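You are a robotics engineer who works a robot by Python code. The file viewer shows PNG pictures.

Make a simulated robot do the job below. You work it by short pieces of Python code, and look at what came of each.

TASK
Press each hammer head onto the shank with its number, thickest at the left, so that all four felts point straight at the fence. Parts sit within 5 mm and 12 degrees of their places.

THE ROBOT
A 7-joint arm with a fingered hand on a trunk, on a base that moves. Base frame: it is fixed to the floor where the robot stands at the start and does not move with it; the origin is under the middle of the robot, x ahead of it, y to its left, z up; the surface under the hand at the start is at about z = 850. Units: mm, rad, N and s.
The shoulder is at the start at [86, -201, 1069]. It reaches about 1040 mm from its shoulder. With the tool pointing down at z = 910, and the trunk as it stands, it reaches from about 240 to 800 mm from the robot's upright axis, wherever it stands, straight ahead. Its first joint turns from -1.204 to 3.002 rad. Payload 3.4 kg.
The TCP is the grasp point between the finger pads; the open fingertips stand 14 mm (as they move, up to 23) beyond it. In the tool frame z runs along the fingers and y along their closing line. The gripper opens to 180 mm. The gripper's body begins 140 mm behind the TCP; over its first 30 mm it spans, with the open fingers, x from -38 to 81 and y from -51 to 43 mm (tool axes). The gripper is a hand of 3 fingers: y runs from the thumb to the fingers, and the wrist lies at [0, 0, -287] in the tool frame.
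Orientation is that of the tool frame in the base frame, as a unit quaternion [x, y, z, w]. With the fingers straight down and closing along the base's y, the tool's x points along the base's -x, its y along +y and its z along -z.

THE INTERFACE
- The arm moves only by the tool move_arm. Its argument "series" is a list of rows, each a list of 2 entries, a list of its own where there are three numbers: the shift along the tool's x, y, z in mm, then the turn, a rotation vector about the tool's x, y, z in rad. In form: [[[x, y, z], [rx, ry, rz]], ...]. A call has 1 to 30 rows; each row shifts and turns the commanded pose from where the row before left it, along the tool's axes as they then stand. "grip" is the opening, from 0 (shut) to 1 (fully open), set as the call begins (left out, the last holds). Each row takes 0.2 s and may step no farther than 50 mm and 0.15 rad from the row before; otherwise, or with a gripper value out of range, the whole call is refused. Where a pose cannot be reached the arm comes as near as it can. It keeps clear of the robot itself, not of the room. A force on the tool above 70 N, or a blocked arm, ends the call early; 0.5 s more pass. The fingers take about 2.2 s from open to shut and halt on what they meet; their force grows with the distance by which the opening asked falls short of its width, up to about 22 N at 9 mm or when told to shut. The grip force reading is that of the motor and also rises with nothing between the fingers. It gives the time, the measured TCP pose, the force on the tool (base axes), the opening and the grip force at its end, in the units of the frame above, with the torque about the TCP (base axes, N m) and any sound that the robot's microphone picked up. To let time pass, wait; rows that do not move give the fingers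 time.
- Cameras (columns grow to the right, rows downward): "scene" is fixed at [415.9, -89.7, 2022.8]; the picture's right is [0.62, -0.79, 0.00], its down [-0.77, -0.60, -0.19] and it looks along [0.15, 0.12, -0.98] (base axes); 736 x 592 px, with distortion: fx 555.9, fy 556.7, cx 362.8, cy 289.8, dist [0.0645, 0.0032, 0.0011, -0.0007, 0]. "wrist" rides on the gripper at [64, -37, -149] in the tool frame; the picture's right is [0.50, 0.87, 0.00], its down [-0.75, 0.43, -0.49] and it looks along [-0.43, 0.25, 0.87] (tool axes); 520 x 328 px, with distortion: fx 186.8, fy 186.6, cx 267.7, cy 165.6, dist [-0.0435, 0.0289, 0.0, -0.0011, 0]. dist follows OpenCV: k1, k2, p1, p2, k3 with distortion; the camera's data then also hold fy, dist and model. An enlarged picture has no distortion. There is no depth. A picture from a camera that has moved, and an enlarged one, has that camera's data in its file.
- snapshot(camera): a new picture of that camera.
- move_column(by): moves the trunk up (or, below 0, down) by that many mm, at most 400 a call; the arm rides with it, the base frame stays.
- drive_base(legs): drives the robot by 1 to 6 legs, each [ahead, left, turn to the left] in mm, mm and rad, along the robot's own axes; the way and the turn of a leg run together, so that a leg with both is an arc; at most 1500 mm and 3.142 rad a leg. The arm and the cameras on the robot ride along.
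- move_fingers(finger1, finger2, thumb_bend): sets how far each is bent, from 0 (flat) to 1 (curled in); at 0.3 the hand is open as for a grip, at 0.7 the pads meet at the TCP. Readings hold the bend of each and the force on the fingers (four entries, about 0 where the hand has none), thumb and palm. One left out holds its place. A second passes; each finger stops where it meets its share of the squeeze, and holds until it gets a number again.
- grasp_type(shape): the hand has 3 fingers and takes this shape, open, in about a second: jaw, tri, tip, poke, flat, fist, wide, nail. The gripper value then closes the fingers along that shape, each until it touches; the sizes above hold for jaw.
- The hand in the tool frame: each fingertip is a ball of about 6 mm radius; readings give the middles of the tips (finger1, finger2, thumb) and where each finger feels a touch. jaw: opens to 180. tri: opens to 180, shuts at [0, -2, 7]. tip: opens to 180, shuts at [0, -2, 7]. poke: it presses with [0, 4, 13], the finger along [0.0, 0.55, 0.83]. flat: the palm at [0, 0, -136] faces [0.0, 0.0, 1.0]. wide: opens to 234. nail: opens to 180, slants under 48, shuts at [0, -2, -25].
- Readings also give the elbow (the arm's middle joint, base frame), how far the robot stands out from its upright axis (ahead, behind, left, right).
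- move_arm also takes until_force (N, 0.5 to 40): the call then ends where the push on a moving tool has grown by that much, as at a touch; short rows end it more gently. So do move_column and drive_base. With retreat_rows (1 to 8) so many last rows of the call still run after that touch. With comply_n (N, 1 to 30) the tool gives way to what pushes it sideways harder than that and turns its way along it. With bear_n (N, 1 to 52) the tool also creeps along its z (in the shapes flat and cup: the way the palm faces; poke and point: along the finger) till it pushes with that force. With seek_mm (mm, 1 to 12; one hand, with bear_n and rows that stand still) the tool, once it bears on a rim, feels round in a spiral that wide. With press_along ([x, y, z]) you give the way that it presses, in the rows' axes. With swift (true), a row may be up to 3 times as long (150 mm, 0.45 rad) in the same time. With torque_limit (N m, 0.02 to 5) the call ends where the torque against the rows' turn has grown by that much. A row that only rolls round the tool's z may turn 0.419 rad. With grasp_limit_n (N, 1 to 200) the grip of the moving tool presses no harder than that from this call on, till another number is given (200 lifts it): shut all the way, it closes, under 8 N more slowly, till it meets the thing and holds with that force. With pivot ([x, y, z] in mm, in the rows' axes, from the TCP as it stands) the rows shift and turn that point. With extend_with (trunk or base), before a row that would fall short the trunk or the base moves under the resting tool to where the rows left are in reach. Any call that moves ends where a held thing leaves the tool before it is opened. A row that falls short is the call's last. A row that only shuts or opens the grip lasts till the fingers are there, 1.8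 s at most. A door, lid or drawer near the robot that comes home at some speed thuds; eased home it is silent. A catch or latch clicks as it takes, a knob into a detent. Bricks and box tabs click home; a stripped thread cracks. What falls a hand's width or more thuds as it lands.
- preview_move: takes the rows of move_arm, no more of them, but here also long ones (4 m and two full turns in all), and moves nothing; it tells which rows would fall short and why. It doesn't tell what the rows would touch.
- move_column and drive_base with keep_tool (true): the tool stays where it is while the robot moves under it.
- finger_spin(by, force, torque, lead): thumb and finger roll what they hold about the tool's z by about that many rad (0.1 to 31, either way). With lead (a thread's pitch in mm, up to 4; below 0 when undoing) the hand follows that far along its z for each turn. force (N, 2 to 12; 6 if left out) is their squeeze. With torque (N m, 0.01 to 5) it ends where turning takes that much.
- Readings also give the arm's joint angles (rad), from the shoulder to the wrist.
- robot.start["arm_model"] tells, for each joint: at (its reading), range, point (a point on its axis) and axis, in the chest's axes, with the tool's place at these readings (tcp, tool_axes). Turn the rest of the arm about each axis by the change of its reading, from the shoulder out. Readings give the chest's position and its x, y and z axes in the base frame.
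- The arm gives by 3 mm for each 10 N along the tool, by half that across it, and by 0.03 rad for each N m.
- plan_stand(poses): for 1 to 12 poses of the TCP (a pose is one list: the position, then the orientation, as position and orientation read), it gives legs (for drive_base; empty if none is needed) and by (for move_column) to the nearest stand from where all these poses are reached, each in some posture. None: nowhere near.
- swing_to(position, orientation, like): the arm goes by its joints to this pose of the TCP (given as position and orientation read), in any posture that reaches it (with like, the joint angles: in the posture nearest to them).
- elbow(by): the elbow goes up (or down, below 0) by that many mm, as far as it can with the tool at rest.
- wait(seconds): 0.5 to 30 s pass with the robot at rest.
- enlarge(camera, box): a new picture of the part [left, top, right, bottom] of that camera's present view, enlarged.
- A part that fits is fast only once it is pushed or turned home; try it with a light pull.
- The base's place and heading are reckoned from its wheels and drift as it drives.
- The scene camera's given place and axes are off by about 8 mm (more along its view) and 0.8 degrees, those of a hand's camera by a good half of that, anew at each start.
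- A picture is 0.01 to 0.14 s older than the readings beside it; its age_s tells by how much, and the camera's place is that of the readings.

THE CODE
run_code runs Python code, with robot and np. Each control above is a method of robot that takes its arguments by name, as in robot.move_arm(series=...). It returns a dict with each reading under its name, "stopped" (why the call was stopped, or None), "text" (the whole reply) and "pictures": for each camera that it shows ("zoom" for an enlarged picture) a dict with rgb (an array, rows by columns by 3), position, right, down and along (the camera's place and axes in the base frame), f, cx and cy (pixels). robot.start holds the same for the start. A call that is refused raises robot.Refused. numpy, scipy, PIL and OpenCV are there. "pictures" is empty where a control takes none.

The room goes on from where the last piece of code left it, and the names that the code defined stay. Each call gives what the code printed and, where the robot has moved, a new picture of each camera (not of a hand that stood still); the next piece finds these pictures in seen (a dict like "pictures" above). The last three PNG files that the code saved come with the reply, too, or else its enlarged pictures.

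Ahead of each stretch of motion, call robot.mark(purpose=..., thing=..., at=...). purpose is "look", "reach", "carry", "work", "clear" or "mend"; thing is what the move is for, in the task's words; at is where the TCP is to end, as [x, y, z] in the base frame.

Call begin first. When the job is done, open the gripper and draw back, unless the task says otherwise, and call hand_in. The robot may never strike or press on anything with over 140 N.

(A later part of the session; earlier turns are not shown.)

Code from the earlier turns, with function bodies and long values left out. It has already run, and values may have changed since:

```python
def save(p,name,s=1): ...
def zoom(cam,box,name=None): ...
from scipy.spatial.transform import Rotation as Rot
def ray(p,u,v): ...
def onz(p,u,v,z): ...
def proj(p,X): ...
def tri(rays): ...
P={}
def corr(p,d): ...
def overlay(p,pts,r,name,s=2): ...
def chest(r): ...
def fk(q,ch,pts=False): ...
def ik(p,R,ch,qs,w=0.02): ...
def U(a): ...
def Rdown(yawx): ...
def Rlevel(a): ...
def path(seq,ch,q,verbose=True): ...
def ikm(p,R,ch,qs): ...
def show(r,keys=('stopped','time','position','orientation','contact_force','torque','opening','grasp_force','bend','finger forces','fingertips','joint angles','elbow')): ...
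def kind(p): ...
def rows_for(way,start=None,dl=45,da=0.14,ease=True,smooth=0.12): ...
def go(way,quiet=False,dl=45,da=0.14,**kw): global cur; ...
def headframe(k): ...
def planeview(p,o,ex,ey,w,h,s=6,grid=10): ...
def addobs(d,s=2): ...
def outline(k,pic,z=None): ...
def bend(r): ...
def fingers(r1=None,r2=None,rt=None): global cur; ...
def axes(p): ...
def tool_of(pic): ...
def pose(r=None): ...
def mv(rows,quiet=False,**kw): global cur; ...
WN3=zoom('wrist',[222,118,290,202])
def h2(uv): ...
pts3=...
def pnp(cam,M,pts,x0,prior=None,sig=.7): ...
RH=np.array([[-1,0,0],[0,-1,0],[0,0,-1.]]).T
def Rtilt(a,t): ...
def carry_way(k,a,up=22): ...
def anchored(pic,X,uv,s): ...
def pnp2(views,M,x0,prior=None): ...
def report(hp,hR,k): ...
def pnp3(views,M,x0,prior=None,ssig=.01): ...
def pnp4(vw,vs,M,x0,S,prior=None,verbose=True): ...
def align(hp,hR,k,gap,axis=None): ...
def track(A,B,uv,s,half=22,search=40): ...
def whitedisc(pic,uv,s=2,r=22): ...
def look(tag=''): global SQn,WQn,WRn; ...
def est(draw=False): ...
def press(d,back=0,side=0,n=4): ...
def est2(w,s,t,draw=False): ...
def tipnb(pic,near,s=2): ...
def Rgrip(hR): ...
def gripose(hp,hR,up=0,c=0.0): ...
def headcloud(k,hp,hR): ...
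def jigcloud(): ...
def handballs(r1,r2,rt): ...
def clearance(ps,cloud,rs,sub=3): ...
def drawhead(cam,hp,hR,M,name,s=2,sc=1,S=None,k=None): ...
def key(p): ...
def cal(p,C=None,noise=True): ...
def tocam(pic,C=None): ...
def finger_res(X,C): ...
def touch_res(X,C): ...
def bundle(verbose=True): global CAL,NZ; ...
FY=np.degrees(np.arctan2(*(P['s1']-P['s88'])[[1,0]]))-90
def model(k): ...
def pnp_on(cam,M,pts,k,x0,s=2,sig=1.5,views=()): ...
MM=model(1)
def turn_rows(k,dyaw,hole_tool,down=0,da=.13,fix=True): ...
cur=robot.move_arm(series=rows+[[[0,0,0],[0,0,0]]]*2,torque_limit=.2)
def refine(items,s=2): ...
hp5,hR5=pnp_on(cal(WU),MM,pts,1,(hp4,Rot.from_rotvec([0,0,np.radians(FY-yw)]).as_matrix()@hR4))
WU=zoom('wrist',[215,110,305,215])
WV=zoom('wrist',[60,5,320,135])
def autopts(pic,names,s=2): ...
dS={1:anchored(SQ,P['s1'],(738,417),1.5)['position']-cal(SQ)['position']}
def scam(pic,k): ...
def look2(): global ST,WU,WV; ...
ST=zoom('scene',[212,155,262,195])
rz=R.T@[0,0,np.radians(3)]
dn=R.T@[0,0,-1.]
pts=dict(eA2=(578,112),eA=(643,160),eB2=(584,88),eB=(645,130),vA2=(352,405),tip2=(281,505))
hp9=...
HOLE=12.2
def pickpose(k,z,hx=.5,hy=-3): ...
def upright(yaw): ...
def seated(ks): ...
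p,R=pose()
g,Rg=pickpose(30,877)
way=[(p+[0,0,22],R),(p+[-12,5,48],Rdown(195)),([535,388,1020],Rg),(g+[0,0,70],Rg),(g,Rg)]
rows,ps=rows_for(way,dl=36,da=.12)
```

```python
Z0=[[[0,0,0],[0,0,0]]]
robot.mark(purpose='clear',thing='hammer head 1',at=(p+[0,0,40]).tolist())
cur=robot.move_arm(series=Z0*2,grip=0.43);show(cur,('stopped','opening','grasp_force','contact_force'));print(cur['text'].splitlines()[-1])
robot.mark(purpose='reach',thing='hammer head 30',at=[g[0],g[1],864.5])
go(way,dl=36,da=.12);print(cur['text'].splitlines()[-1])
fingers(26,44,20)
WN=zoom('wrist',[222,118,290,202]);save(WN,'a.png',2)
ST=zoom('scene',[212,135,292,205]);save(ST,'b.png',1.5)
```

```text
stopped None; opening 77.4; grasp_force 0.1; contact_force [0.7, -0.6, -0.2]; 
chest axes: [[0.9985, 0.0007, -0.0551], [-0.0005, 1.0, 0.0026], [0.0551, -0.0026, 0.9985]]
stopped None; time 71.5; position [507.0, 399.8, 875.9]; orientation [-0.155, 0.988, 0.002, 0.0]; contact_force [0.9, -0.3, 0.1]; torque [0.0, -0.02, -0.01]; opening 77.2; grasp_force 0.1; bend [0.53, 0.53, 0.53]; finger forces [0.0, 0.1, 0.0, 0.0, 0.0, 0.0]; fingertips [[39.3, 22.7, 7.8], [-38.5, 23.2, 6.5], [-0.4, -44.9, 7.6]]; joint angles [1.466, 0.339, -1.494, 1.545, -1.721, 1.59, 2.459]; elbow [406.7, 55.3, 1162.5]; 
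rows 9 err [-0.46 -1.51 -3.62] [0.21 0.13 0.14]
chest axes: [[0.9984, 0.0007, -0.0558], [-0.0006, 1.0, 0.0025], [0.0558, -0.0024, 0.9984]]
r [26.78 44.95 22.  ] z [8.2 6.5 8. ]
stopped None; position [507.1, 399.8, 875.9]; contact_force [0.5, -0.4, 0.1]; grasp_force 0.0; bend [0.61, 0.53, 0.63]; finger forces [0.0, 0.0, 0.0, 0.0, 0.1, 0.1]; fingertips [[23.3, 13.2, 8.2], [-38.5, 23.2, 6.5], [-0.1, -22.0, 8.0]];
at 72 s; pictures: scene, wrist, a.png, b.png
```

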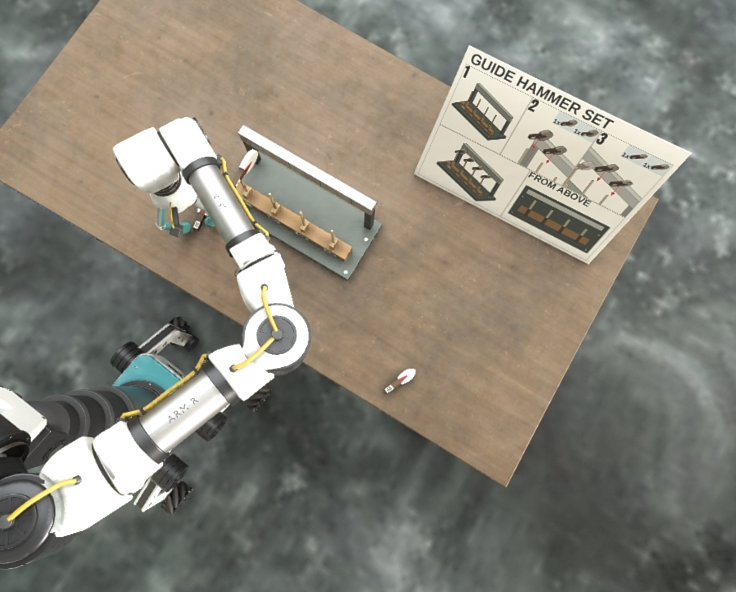

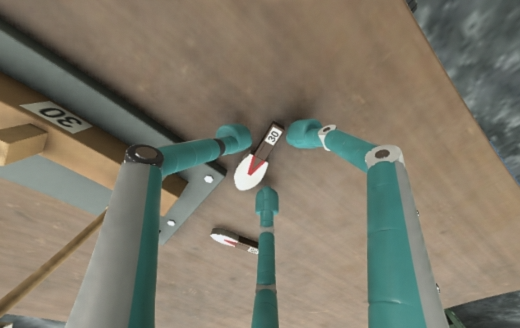

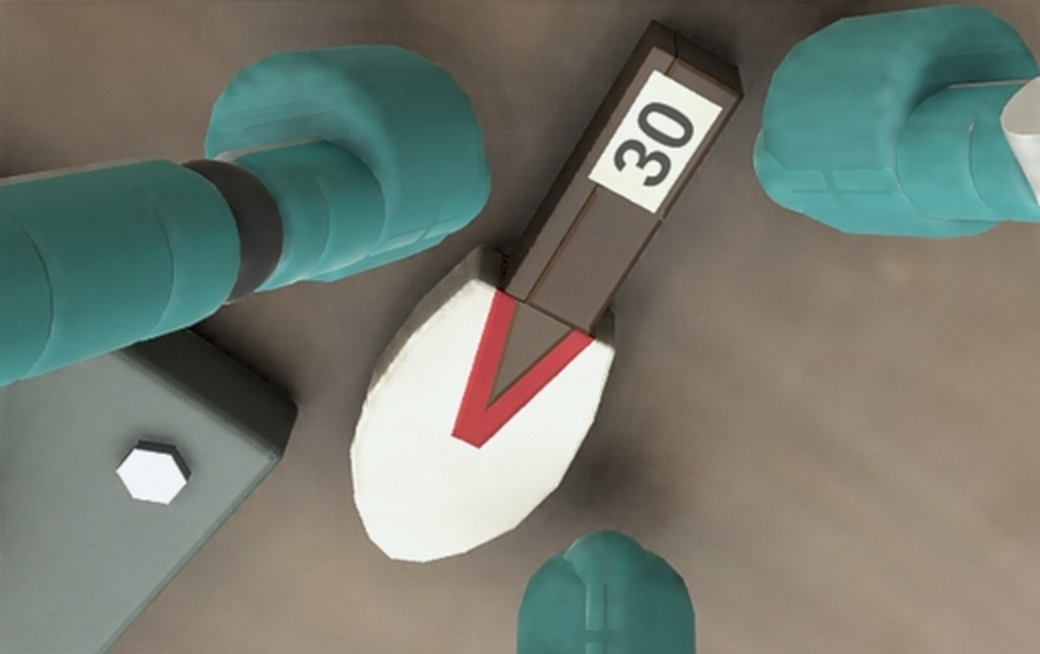

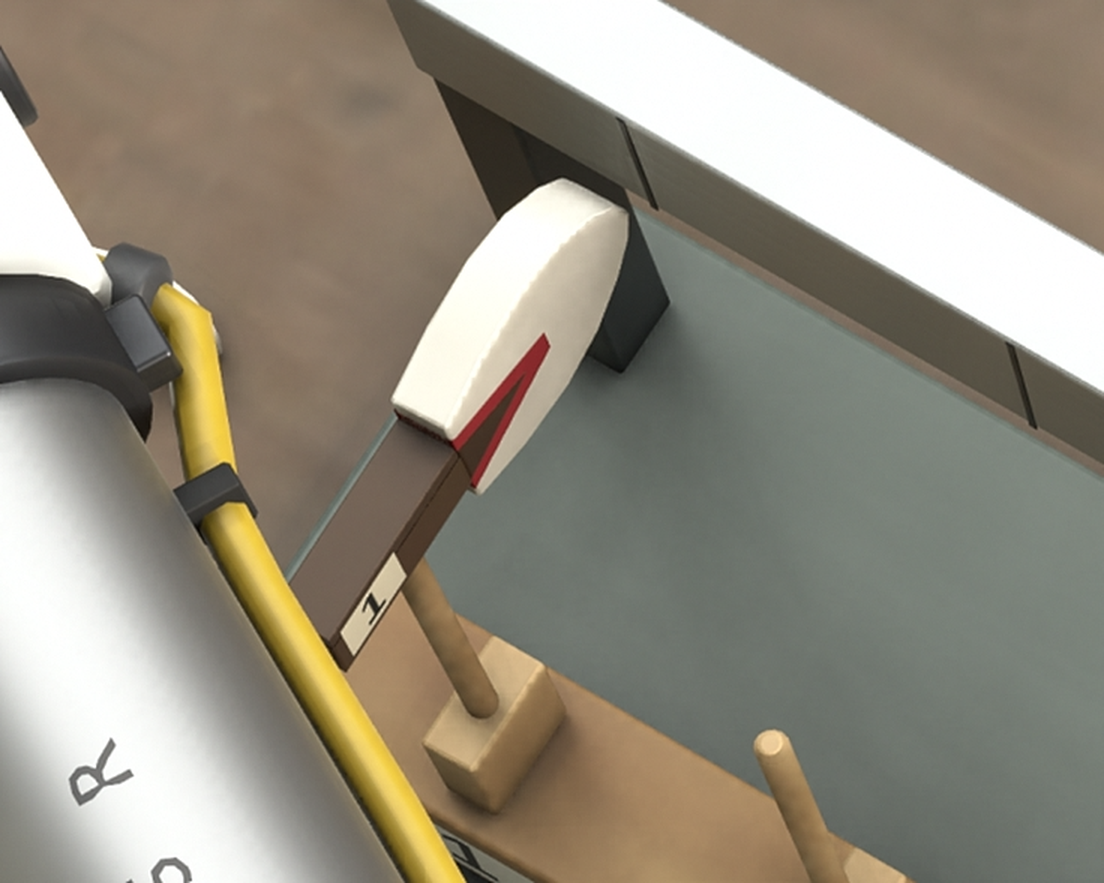

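```python
hpa,hRa=pnp_on(scam(ST,1),MM,dict(eA2=(333,640),eB2=(346,671),lA2=(341,631),lB2=(353,657),lD2=(393,553),lC2=(406,577),vA2=(544,334),vB2=(550,346),tip2=(628,213),tip=(563,179),mA2=(457,452)),1,(P['s1']-[0,0,3],upright(FY)),s=1.5,sig=2)
drawhead(scam(ST,1),hpa,hRa,MM,'a.png',1.5,1,P['s1'],1)
Tz={}
for k in (30,59,88):
    u,v=proj(cal(seen['scene']),P[f's{k}']);Tz[k]=zoom('scene',[int(u)-15,int(v)-12,int(u)+15,int(v)+12])
    uv=(proj(cal(Tz[k]),P[f's{k}'])+.5)-.5;print(k,uv)
save(np.hstack([Tz[k]['rgb'][150:440,220:520] for k in Tz]).astype(np.uint8),'b.png')
def intool(k,pic,lab,vt,s=2):
    t=tocam(pic);p,R=tool_of(pic);z=p[2]-P['l30'][2]
    L=onz(t,*h2(lab),z);V=onz(t,*h2(vt),z);f=(V-L)/np.linalg.norm(V-L)
    print('z',z,'len',np.linalg.norm(V-L),'expected',np.linalg.norm(P[f'v{k}']-P[f'l{k}']),'hole',L+HOLE*f,'angle',np.degrees(np.arctan2(-f[1],-f[0])));return L+HOLE*f,np.arctan2(-f[1],-f[0]),z
h,ang,z=intool(30,WN,((655+722+656+589)/4,(70+108+214+177)/4),(465,441))
```

```text
pos [608.87 338.35 988.92] +- [0.25 0.48 1.22] rot+- [1.57 0.87 0.41] rms 1.2 off [ 0.86 -0.21]
yaw 8.1 lean: to thumb side 1.2, to tail -0.9; depth 8.7
30 [374.64 296.6 ]
59 [376.57 300.17]
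88 [382.64 304.79]
z 13.083464343343167 len 47.08661283827229 expected 47.30301567094213 hole [ 1.91 -1.06 13.08] angle 0.6018711151292476
at 72 s; pictures: a.png, b.png
```

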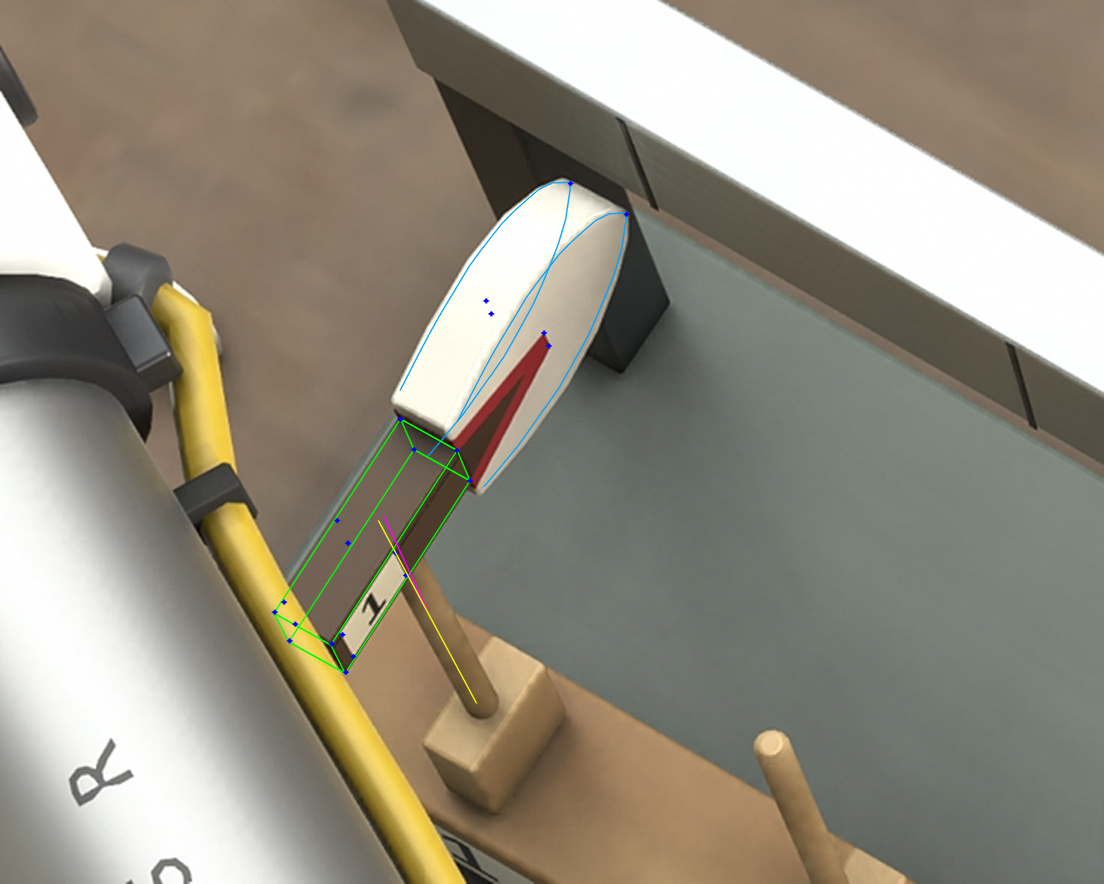

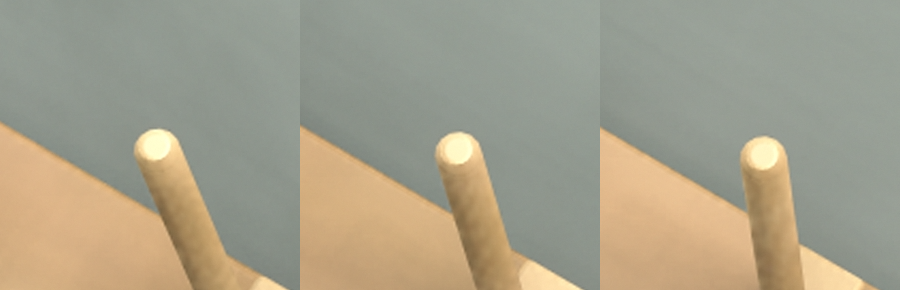

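```python
for k in Tz:
    uv,n=whitedisc(Tz[k],proj(cal(Tz[k]),P[f's{k}']),s=1,r=30);dS[k]=anchored(Tz[k],P[f's{k}'],uv,1)['position']-cal(Tz[k])['position']
mv([(.8,1.1,3.5,0,0,ang/2),(.6,.8,3,0,0,ang/2),(0,0,1.5),(0,0,1),(0,0,1),(0,0,1),(0,0,1)],until_force=2.5)
WN=zoom('wrist',[222,118,290,202]);save(WN,'a.png',2)
```

```text
anchor shift [-0.45  0.02 -0.08]
anchor shift [-0.34  0.04 -0.06]
anchor shift [-0.28  0.08 -0.04]
stopped None; time 73.9; position [504.9, 402.1, 864.6]; orientation [-0.151, 0.989, 0.002, 0.0]; contact_force [0.4, -0.7, 2.1]; torque [-0.02, 0.0, 0.0]; opening 27.0; grasp_force 0.3; bend [0.61, 0.53, 0.63]; finger forces [1.0, 0.1, 0.0, 0.1, 0.0, 0.0]; fingertips [[23.3, 13.2, 8.2], [-38.5, 23.2, 6.5], [-0.1, -22.0, 8.0]]; joint angles [1.45, 0.339, -1.501, 1.55, -1.733, 1.576, 2.475]; elbow [406.4, 56.7, 1156.8]; 
pic pose [502.73 401.01 864.98]
at 74 s; pictures: scene, wrist, a.png
```

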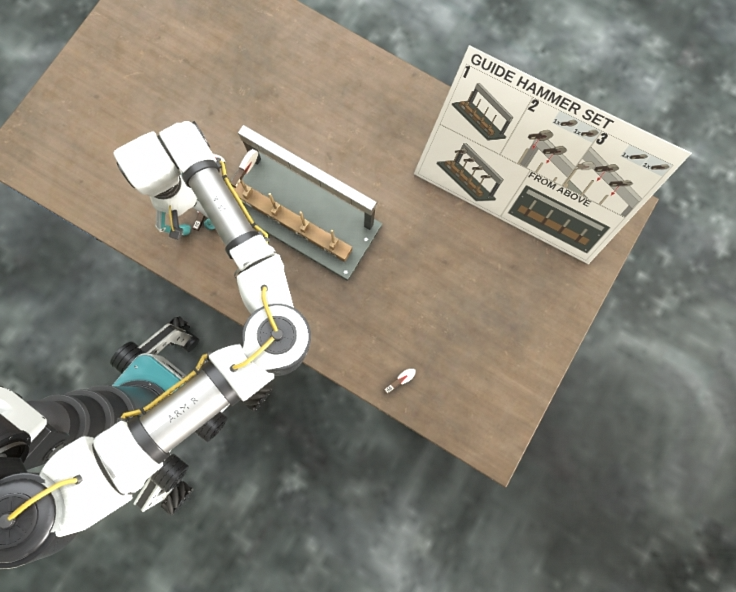

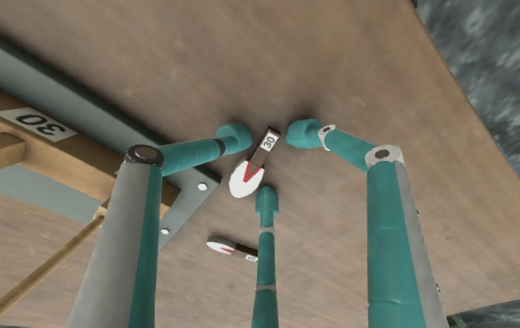

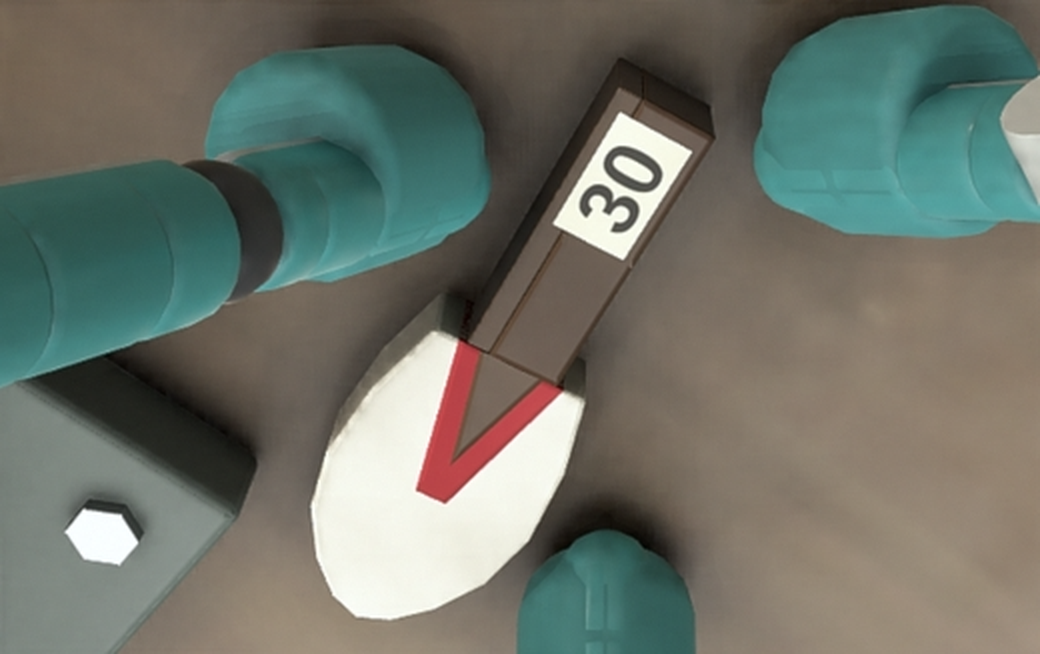

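```python
def facemodel(pic,pts,z=4.0):
    t=tocam(pic);X={k:onz(t,*h2(v),z) for k,v in pts.items()}
    lc=(X['lA']+X['lB']+X['lC']+X['lD'])/4;vt=(X['vA']+X['vB'])/2;f=(vt-lc)/np.linalg.norm(vt-lc);c=np.cross(f,[0,0,-1])
    print('len',np.linalg.norm(vt-lc),'hole in tool',lc+HOLE*f,'angle',np.degrees(np.arctan2(-f[1],-f[0])))
    return {k:np.array([(v-lc)@f-HOLE,(v-lc)@c,5.1]) for k,v in X.items()}
F30=facemodel(WN,dict(lA=(621,111),lB=(693,151),lC=(624,261),lD=(552,223),vA=(416,489),vB=(446,504),tri=(452,462),rA=(459,341),rB=(564,390),eA=(619,87),eB=(714,139)));print(F30)
print('head 1 for comparison:');F1_=facemodel(WN3,pts3);print(F1_)
```

```text
len 47.37239830641907 hole in tool [-1.56 -3.32  4.  ] angle -0.08700440709654657
{'lA': array([-19.76,   4.48,   5.1 ]), 'lB': array([-19.72,  -4.51,   5.1 ]), 'lC': array([-4.63, -4.61,  5.1 ]), 'lD': array([-4.69,  4.64,  5.1 ]), 'vA': array([35.09,  2.11,  5.1 ]), 'vB': array([35.26, -2.11,  5.1 ]), 'tri': array([29.29,  0.04,  5.1 ]), 'rA': array([13.82,  6.87,  5.1 ]), 'rB': array([13.52, -6.88,  5.1 ]), 'eA': array([-21.95,   5.98,   5.1 ]), 'eB': array([-22.01,  -5.75,   5.1 ])}
head 1 for comparison:
len 49.61261072821588 hole in tool [ 1.32 -2.11  4.  ] angle 0.5647828111230401
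{'lA': array([-19.74,   4.42,   5.1 ]), 'lB': array([-19.69,  -4.51,   5.1 ]), 'lC': array([-4.7 , -4.38,  5.1 ]), 'lD': array([-4.67,  4.48,  5.1 ]), 'vA': array([37.35,  2.39,  5.1 ]), 'vB': array([37.48, -2.39,  5.1 ]), 'tri': array([30.97,  0.01,  5.1 ]), 'rA': array([13.74,  8.17,  5.1 ]), 'rB': array([13.69, -8.42,  5.1 ]), 'eA': array([-22.22,   5.79,   5.1 ]), 'eB': array([-22.12,  -5.74,   5.1 ])}
at 74 s; pictures: none, as the robot has not moved
```

```python
fingers(15.5,35.5,5.5);print(cur.get('touch'))
WN=zoom('wrist',[222,118,290,202]);save(WN,'a.png',2)
```

```text
r [17.96 38.96  6.97] z [7.3 7.2 7. ]
stopped None; position [504.5, 402.1, 864.7]; contact_force [-1.3, 0.2, 1.5]; grasp_force 7.5; bend [0.65, 0.56, 0.69]; finger forces [4.1, 3.2, 0.0, 0.0, 7.8, 0.0]; fingertips [[11.0, 14.2, 7.3], [-34.5, 18.1, 7.2], [-1.0, -6.9, 7.0]]; 
[[12.5, 9.8, 6.5], [-34.2, 13.6, 6.2], [0.2, -3.5, 7.2]]
at 75 s; pictures: scene, wrist, a.png
```

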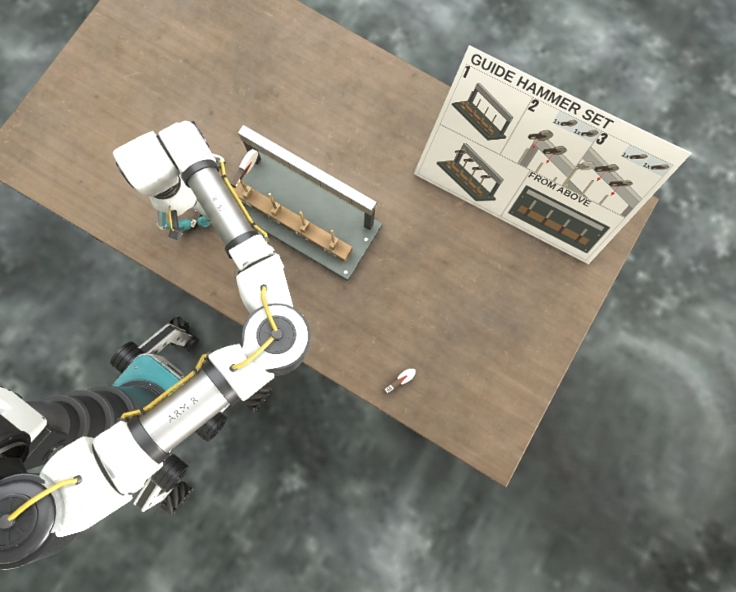

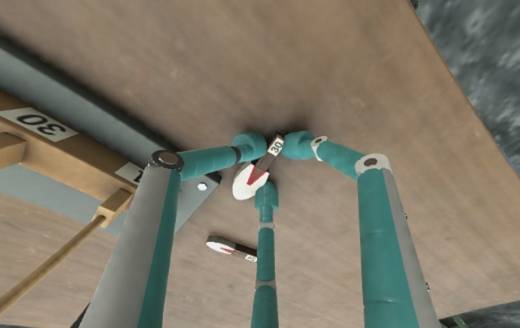

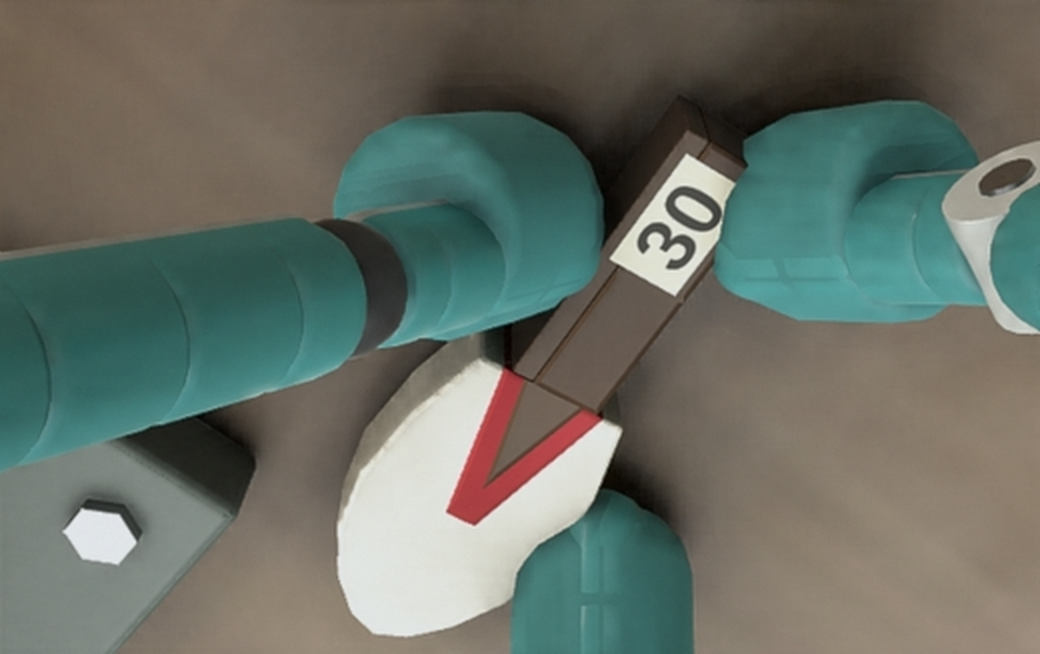

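```python
def fullmodel(k,F):
    M=model(k)
    for n in ('vA','vB','tri','rA','rB'):
        f=(F[n][0]+F[{'vA':'vB','vB':'vA','rA':'rB','rB':'rA','tri':'tri'}[n]][0])/2;c={'v':(F['vA'][1]-F['vB'][1])/2,'r':(F['rA'][1]-F['rB'][1])/2,'t':0}[n[0]]*(-1 if n.endswith('B') else 1)
        M[n]=np.array([f,c,5.15]);M[n+'2']=np.array([f,c,-5.15])
    return M
M30=fullmodel(30,F30)
ht,Rt=pnp(tocam(WN),M30,dict(lA=(686,153),lC=(676,297),lD=(609,258),vA=(446,512),vB=(474,526),tri=(484,487),rA=(503,368),rB=(602,420),eA=(688,126),eA2=(681,96)),(np.array([0,0,8.8]),RH),prior=lambda x,R:[(x[2]-8.8)/.5])
def levelpose(k,ht,Rt,a,gap):
    """tool pose that holds the head upright, hand toward a, bore mouth gap above the tip"""
    R=upright(a+90)@np.linalg.inv(Rt)
    return P[f's{k}']+[0,0,gap+5.9]-R@ht,R
def heldclear(ps,k,ht,Rt,cloud):
    from scipy.spatial import cKDTree
    T=cKDTree(cloud);hc=headcloud(k,ht,Rt);return [round(T.query(p+hc@R.T)[0].min()) for p,R in ps]
print(np.linalg.det(upright(122)),np.linalg.det(Rt))
a=32;p,R=pose();end,Re=levelpose(30,ht,Rt,a,12)
way=[(p+[0,0,12],R),(p+[-3,-2,55],R),([495,372,1020],Rdown(222)@Rot.from_rotvec([.25,0,0]).as_matrix()),([545,305,1075],Rtilt(-5,55)),(end+[-8,-4,32],Re),(end,Re)]
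rows,ps=rows_for(way,dl=40,da=.13);rs=(18,39,7)
print(len(rows),clearance(ps,seated([1]),rs),clearance(ps,jigcloud(),rs),heldclear(ps,30,ht,Rt,np.vstack([seated([1]),jigcloud()])),sep='\n');print(robot.preview_move(series=rows)['text'])
```

```text
pos [-2.21  3.39  8.71] +- [0.2  0.13 0.42] rot deg [ 2.66 -1.24  4.19] +- [0.92 0.44 0.18] rms 0.6
-1.0 -1.0
21
[58, 58, 64, 72, 71, 73, 75, 77, 79, 81, 77, 71, 65, 61, 56, 50, 45, 40, 35, 26, 21]
[79, 80, 86, 94, 94, 96, 97, 98, 98, 99, 95, 90, 83, 78, 73, 67, 59, 51, 43, 30, 16]
[88, 88, 77, 71, 70, 71, 73, 75, 78, 79, 77, 74, 70, 68, 65, 62, 58, 53, 47, 33, 12]
would fall short: row 17 (row 17: joint 4, 5 at its end (1 is at the shoulder); short by 5.0 mm and 0.052 rad; another posture of the arm reaches the last pose; with extend_with the robot looks for a place from which the rows are in reach)
fingertips at the last pose, as now bent (base frame): [[621.0, 256.0, 999.0], [598.0, 294.0, 992.0], [615.0, 267.0, 1019.0]]
at 75 s; pictures: scene, wrist
```

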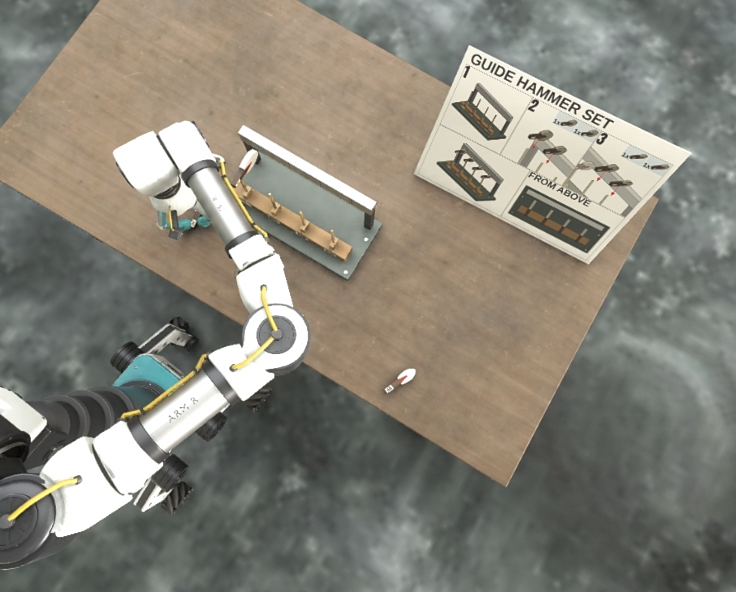

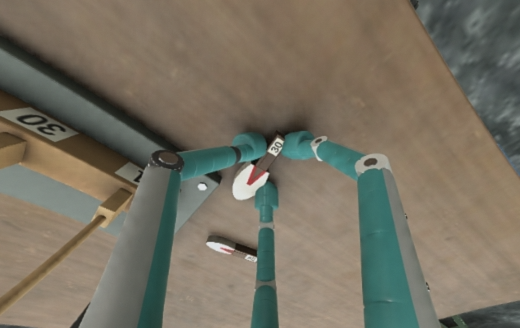

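```python
way=[(p+[0,0,12],R),(p+[-3,-2,55],R),([505,372,1020],Rdown(245)),([575,300,1062],Rtilt(a-4,30)),(end+[-10,-6,42],Rtilt(a,72)),(end+[-2,-1,16],Re),(end,Re)]
rows,ps=rows_for(way,dl=40,da=.13)
print(len(rows),clearance(ps,seated([1]),rs),clearance(ps,jigcloud(),rs),heldclear(ps,30,ht,Rt,np.vstack([seated([1]),jigcloud()])),sep='\n');print(robot.preview_move(series=rows)['text'])
```

```text
25
[58, 57, 58, 61, 62, 62, 61, 60, 60, 57, 54, 53, 54, 55, 57, 59, 55, 52, 50, 49, 47, 43, 33, 23, 21]
[79, 80, 80, 82, 84, 84, 83, 82, 81, 78, 74, 70, 68, 68, 69, 62, 57, 53, 52, 51, 50, 47, 38, 26, 16]
[88, 88, 84, 79, 79, 79, 78, 78, 77, 72, 67, 61, 58, 57, 58, 57, 56, 55, 54, 54, 53, 51, 42, 29, 12]
every row is in reach
fingertips at the last pose, as now bent (base frame): [[621.0, 256.0, 999.0], [598.0, 294.0, 992.0], [615.0, 267.0, 1020.0]]
at 75 s; pictures: scene, wrist
```

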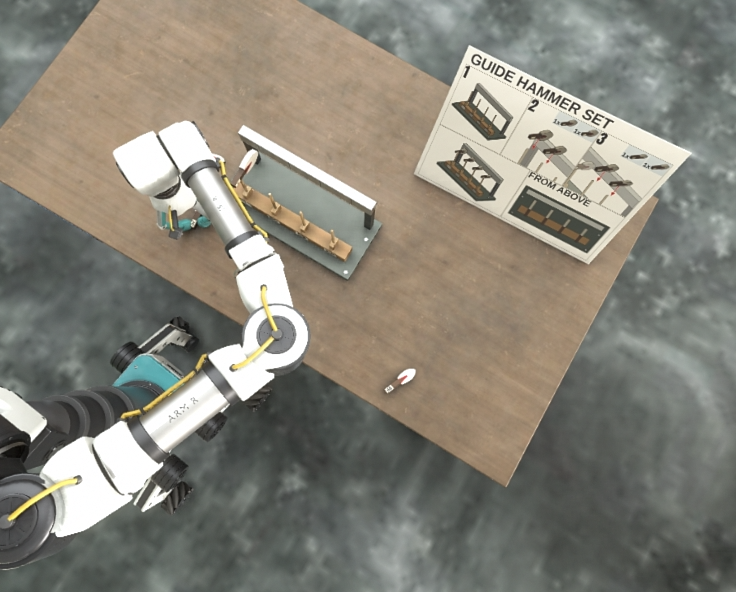

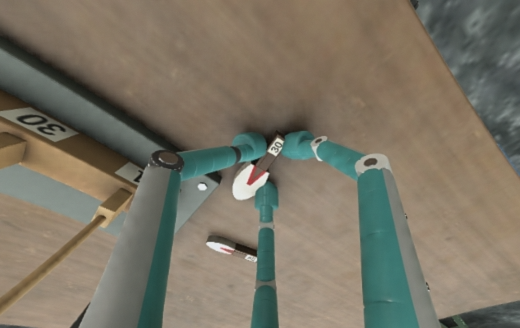

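```python
robot.mark(purpose='carry',thing='hammer head 30',at=(end-[0,0,16]).tolist())
go(way,dl=40,da=.13);print(cur.get('touch'))
def look(k):
    global WQn,SQn,WRn
    u,v=proj(cal(Tz[k] if False else robot.start['pictures']['scene']),P[f's{k}']);u=int(u);v=int(v)
    WQn=zoom('wrist',[228,118,304,202]);save(WQn,'a.png',2)
    SQn=zoom('scene',[u-36,v-22,u+24,v+23]);save(SQn,'b.png',1.5)
    WRn=zoom('wrist',[300,80,440,200]);save(WRn,'c.png',2)
look(30)
```

```text
stopped None; time 82.1; position [609.4, 263.3, 1013.8]; orientation [0.642, -0.335, 0.365, -0.586]; contact_force [0.1, 0.4, -0.2]; torque [0.03, 0.0, -0.01]; opening 9.8; grasp_force 7.7; bend [0.65, 0.56, 0.69]; finger forces [4.9, 3.1, 0.1, 0.0, 7.9, 0.0]; fingertips [[11.5, 14.9, 6.6], [-33.4, 14.5, 7.2], [-0.1, -7.1, 6.1]]; joint angles [0.288, 0.935, -0.424, 2.217, -2.838, 0.396, 0.585]; elbow [119.9, -144.1, 994.1]; 
rows 25 err [-1.38 -0.41 -0.29] [-0.04 -0.1  -0.29]
[[12.4, 9.8, 7.1], [-33.7, 10.8, 7.0], [-0.7, -3.9, 7.9]]
at 82 s; pictures: scene, wrist, a.png, b.png, c.png
```

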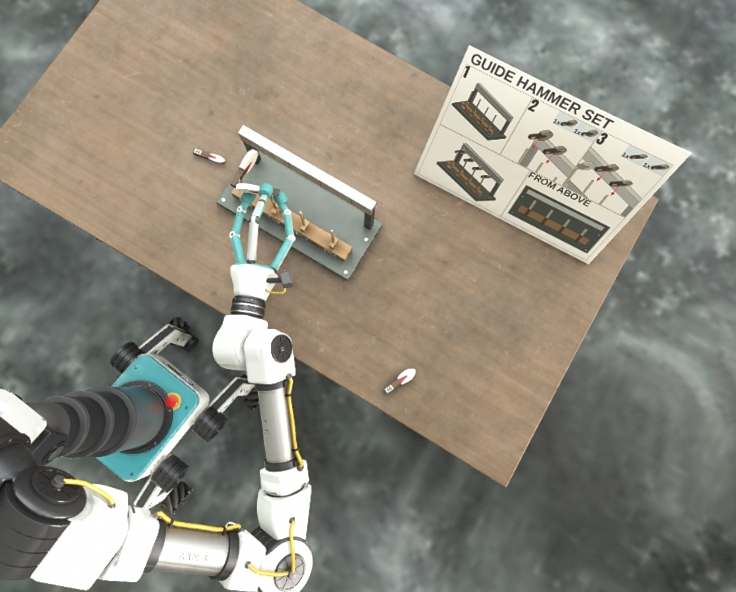

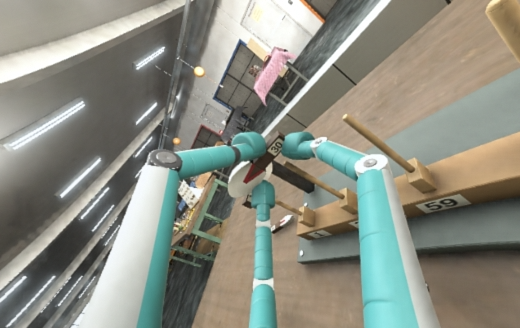

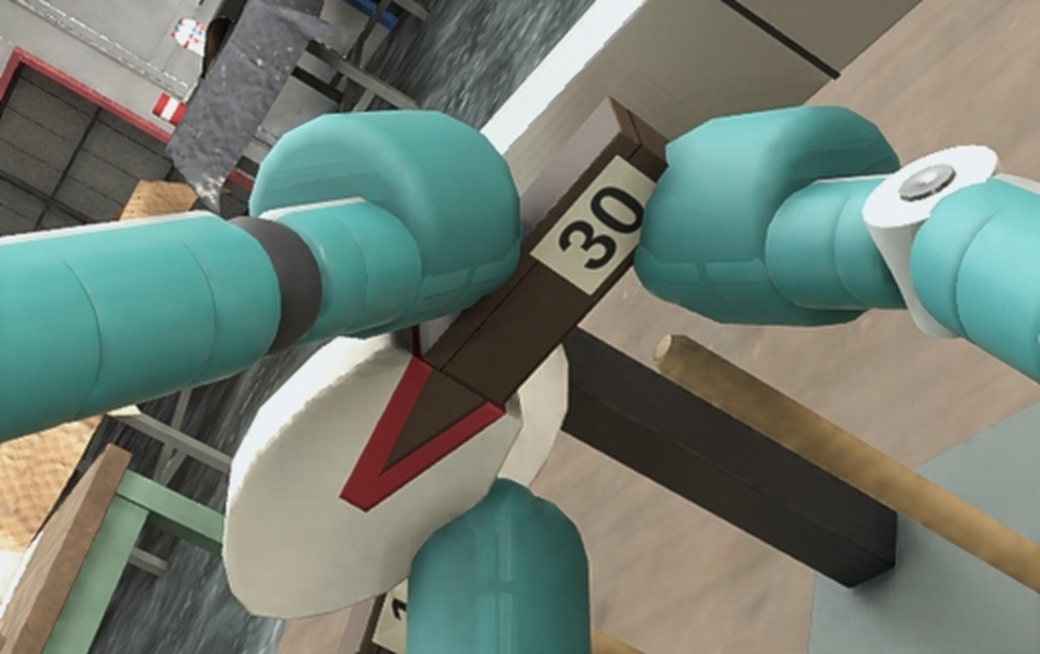

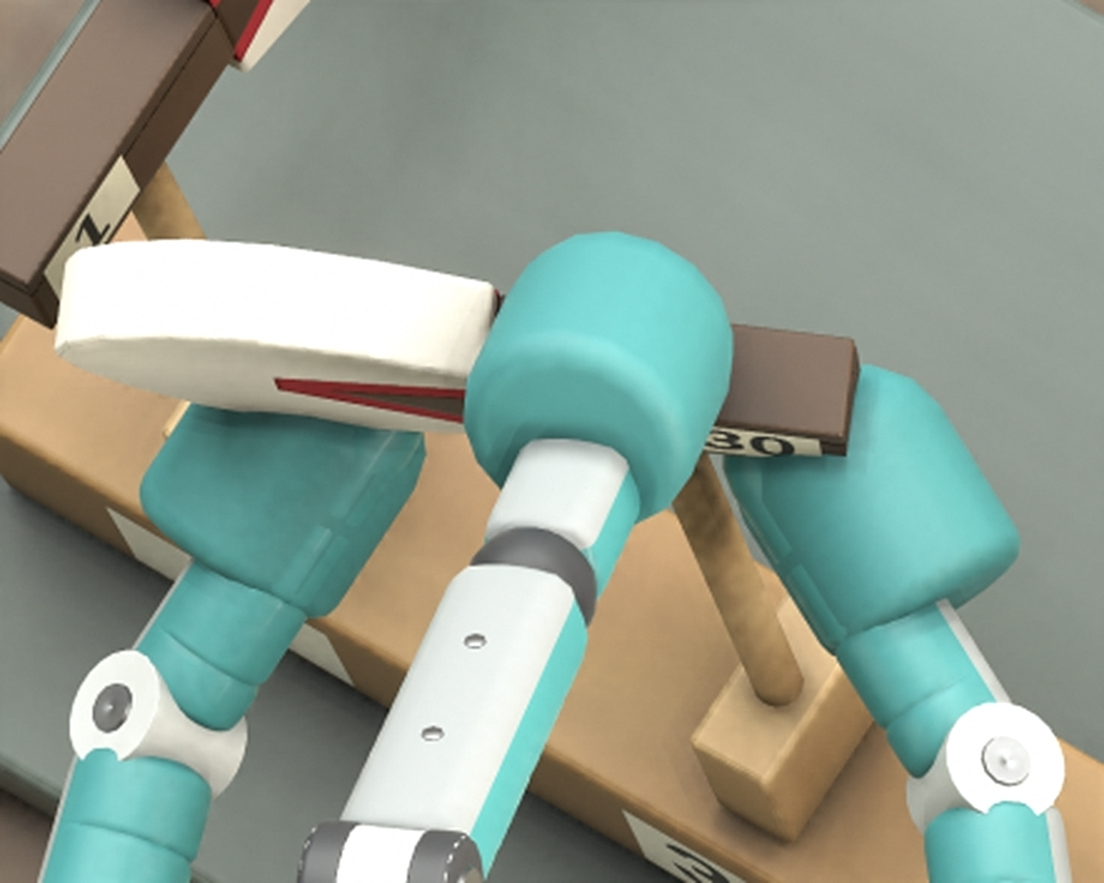

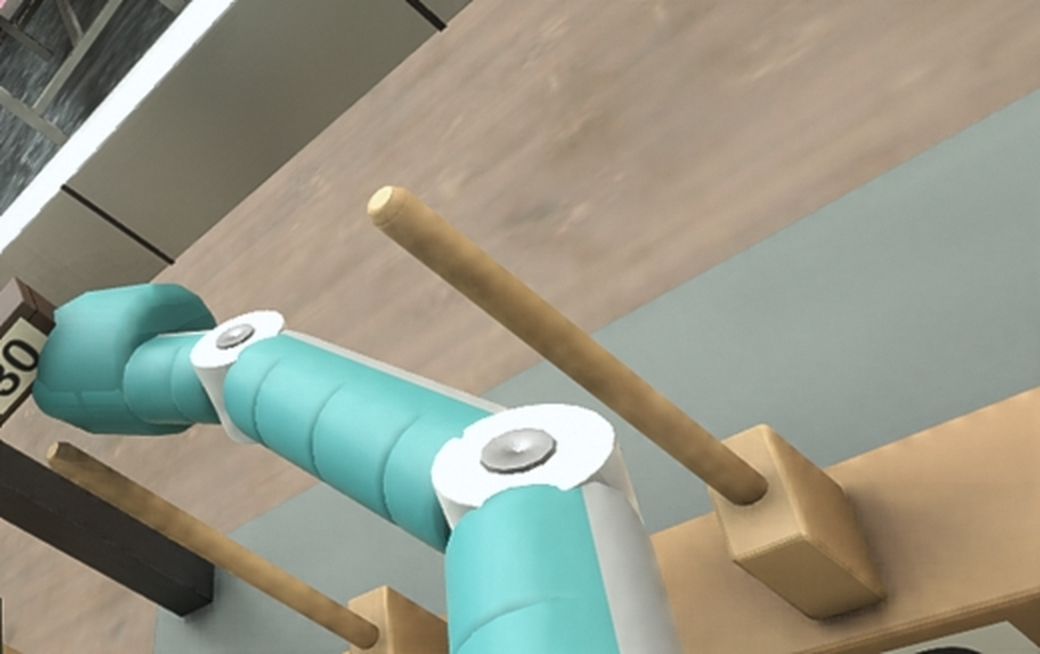

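```python
def solve(k,M,w,s,tipuv=None,nbuv=None,draw=True):
    """head pose in the level hand; the wrist camera is anchored on the shank's own tip or on the next one"""
    global DNB
    S=P[f's{k}'];nb={30:'s59',59:'s88',88:None}[k]
    if tipuv is not None:
        cw=anchored(WQn,S,tipuv,2)
        if nbuv is not None: DNB=cw['position']-anchored(WRn,P[nb],nbuv,2)['position']
    else:
        cw=cal(WQn);cw['position']=anchored(WRn,P[nb],nbuv,2)['position']+DNB
    cs=scam(SQn,k);p,R=pose()
    hp,hR,sc,cw2=pnp4((cw,w,2,1.5),(cs,s,1.5,2.),M,(p+R@[0,0,8],R@RH),S,verbose=draw)
    m=hp-5.9*hR[:,1]-S
    print('mouth: forward %.2f, to tail %.2f, above tip %.2f; lean forward %.1f, to tail %.1f; yaw %.1f'%(m@U(a),m@U(a-90),m[2],np.degrees(hR[:,1]@U(a)),np.degrees(hR[:,1]@U(a-90)),np.degrees(np.arctan2(hR[1,0],hR[0,0]))))
    if draw: drawhead(cw2,hp,hR,M,'a.png',2,sc,S,k);drawhead(cs,hp,hR,M,'b.png',1.5,sc,S,k)
    return hp,hR
w30=dict(lA=(617,155),lC=(590,295),lD=(529,251),vA=(340,497),vB=(365,512),tri=(381,475),rA=(414,355),rB=(505,410),eA=(622,128),eA2=(611,96))
s30=dict(eA=(844,439),eA2=(854,339),eB2=(860,365),vA=(274,379),vB=(278,391),tip=(56,348),lA=(820,438))
hp,hR=solve(30,M30,w30,s30,(663,347),(381,201));REF=dict(W=WQn,S=SQn,R=WRn)
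```

```text
anchor shift [-0.39  0.4   0.2 ]
anchor shift [0.19 0.24 0.52]
pos [ 614.48  269.59 1010.97] +- [0.12 0.12 0.18] rot +- [0.82 1.26 0.28] scale [0.7 1.1] slide -1.4 rms 1.12
[('lA', [0.5, -0.5]), ('lC', [-0.5, 0.1]), ('lD', [0.1, 2.1]), ('vA', [-1.2, -0.3]), ('vB', [0.8, -0.1]), ('tri', [-0.1, -1.6]), ('rA', [-0.2, 0.6]), ('rB', [0.3, 1.6]), ('eA', [0.4, 1.3]), ('eA2', [-2.4, -1.1]), ('eA', [-0.1, -1.6]), ('eA2', [0.4, -0.2]), ('eB2', [0.1, 2.0]), ('vA', [-0.1, -0.4]), ('vB', [0.1, -1.0]), ('tip', [0.5, 3.9]), ('lA', [0.2, -0.0])]
mouth: forward -0.76, to tail -1.44, above tip 13.46; lean forward -5.1, to tail 5.5; yaw 122.5
at 82 s; pictures: a.png, b.png
```

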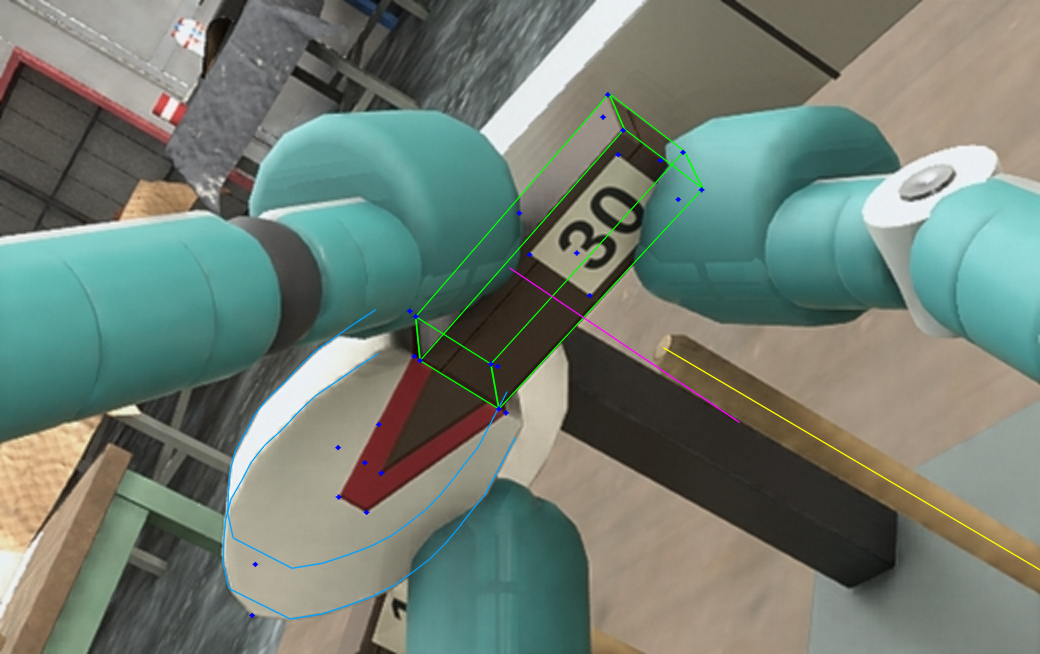

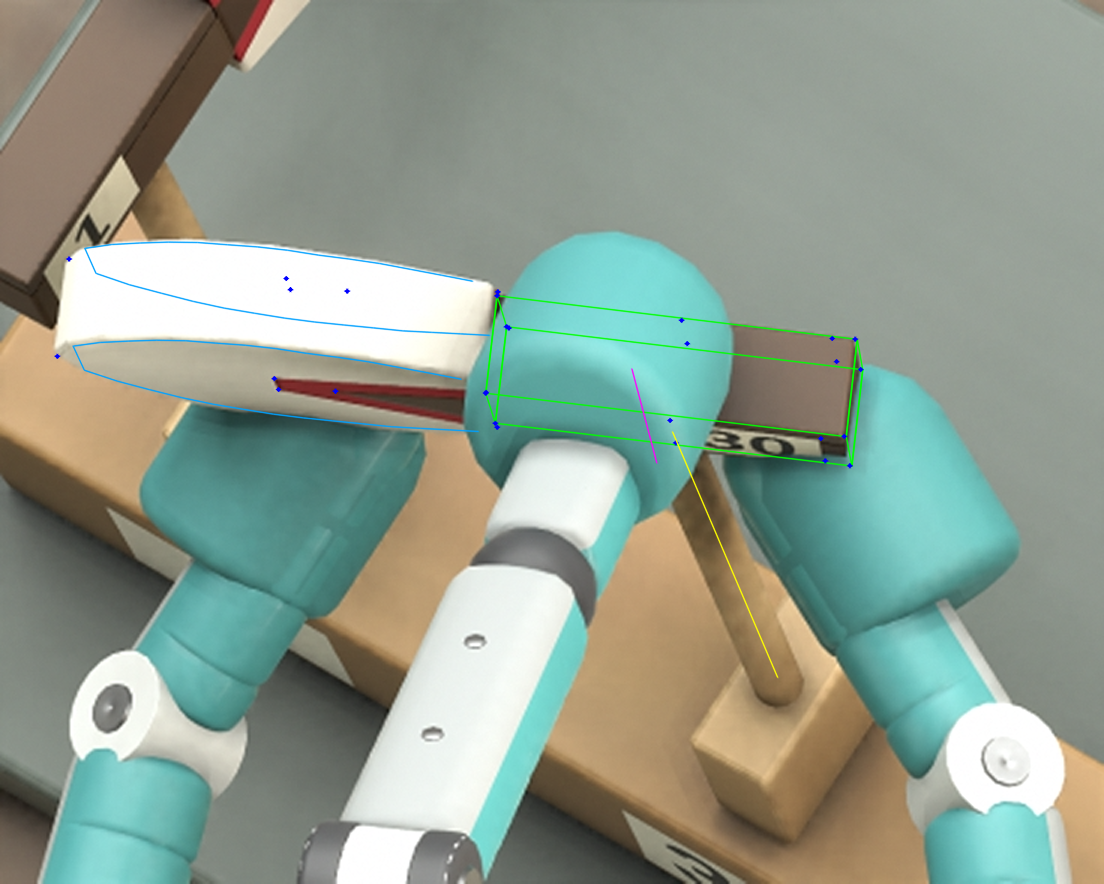

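```python
def align(hp,hR,k,gap,back=1.5):
    p,R=pose();want=np.array([0,0,1.])-np.radians(back)*U(a);want/=np.linalg.norm(want)
    dR=Rot.from_rotvec(np.cross(hR[:,1],want)).as_matrix();mouth=hp-5.9*hR[:,1]
    return P[f's{k}']+[0,0,gap]+dR@(p-mouth),dR@R
w=align(hp,hR,30,3.5);go([w],dl=5,da=.05)
def follow(k,M,w0,s0,tip0,nb0,usetip=True,draw=True):
    w={n:track(REF['W'],WQn,v,2,13,30) for n,v in w0.items()};s={n:track(REF['S'],SQn,v,1.5,18,70) for n,v in s0.items()}
    print({n:v for n,v in w.items()},{n:v for n,v in s.items()})
    return {n:v[0] for n,v in w.items() if v[1]>.75},{n:v[0] for n,v in s.items() if v[1]>.75}
look(30);w_,s_=follow(30,M30,w30,s30,None,None)
```

```text
stopped None; time 83.3; position [610.1, 264.2, 1004.2]; orientation [0.672, -0.314, 0.383, -0.55]; contact_force [-0.3, 0.1, -0.5]; torque [0.01, 0.0, 0.0]; opening 9.8; grasp_force 7.8; bend [0.65, 0.56, 0.69]; finger forces [4.9, 3.1, 0.0, 0.1, 7.9, 0.0]; fingertips [[11.5, 14.9, 6.6], [-33.4, 14.5, 7.2], [-0.1, -7.1, 6.1]]; joint angles [0.309, 0.934, -0.435, 2.208, -2.765, 0.45, 0.426]; elbow [126.0, -145.9, 995.9]; 
rows 3 err [ 0.24  0.71 -1.  ] [ 0.06 -0.17  0.12]
{'lA': ((617, 155), 1.0), 'lC': ((590, 295), 0.98), 'lD': ((529, 251), 1.0), 'vA': ((340, 497), 1.0), 'vB': ((365, 512), 1.0), 'tri': ((380, 475), 0.97), 'rA': ((414, 355), 0.95), 'rB': ((505, 410), 0.98), 'eA': ((622, 128), 0.99), 'eA2': ((612, 96), 0.94)} {'eA': ((867, 457), 0.96), 'eA2': ((874, 356), 0.96), 'eB2': ((885, 391), 0.89), 'vA': ((308, 413), 0.94), 'vB': ((312, 425), 0.93), 'tip': ((97, 387), 0.97), 'lA': ((841, 454), 0.94)}
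at 83 s; pictures: scene, wrist, a.png, b.png, c.png
```

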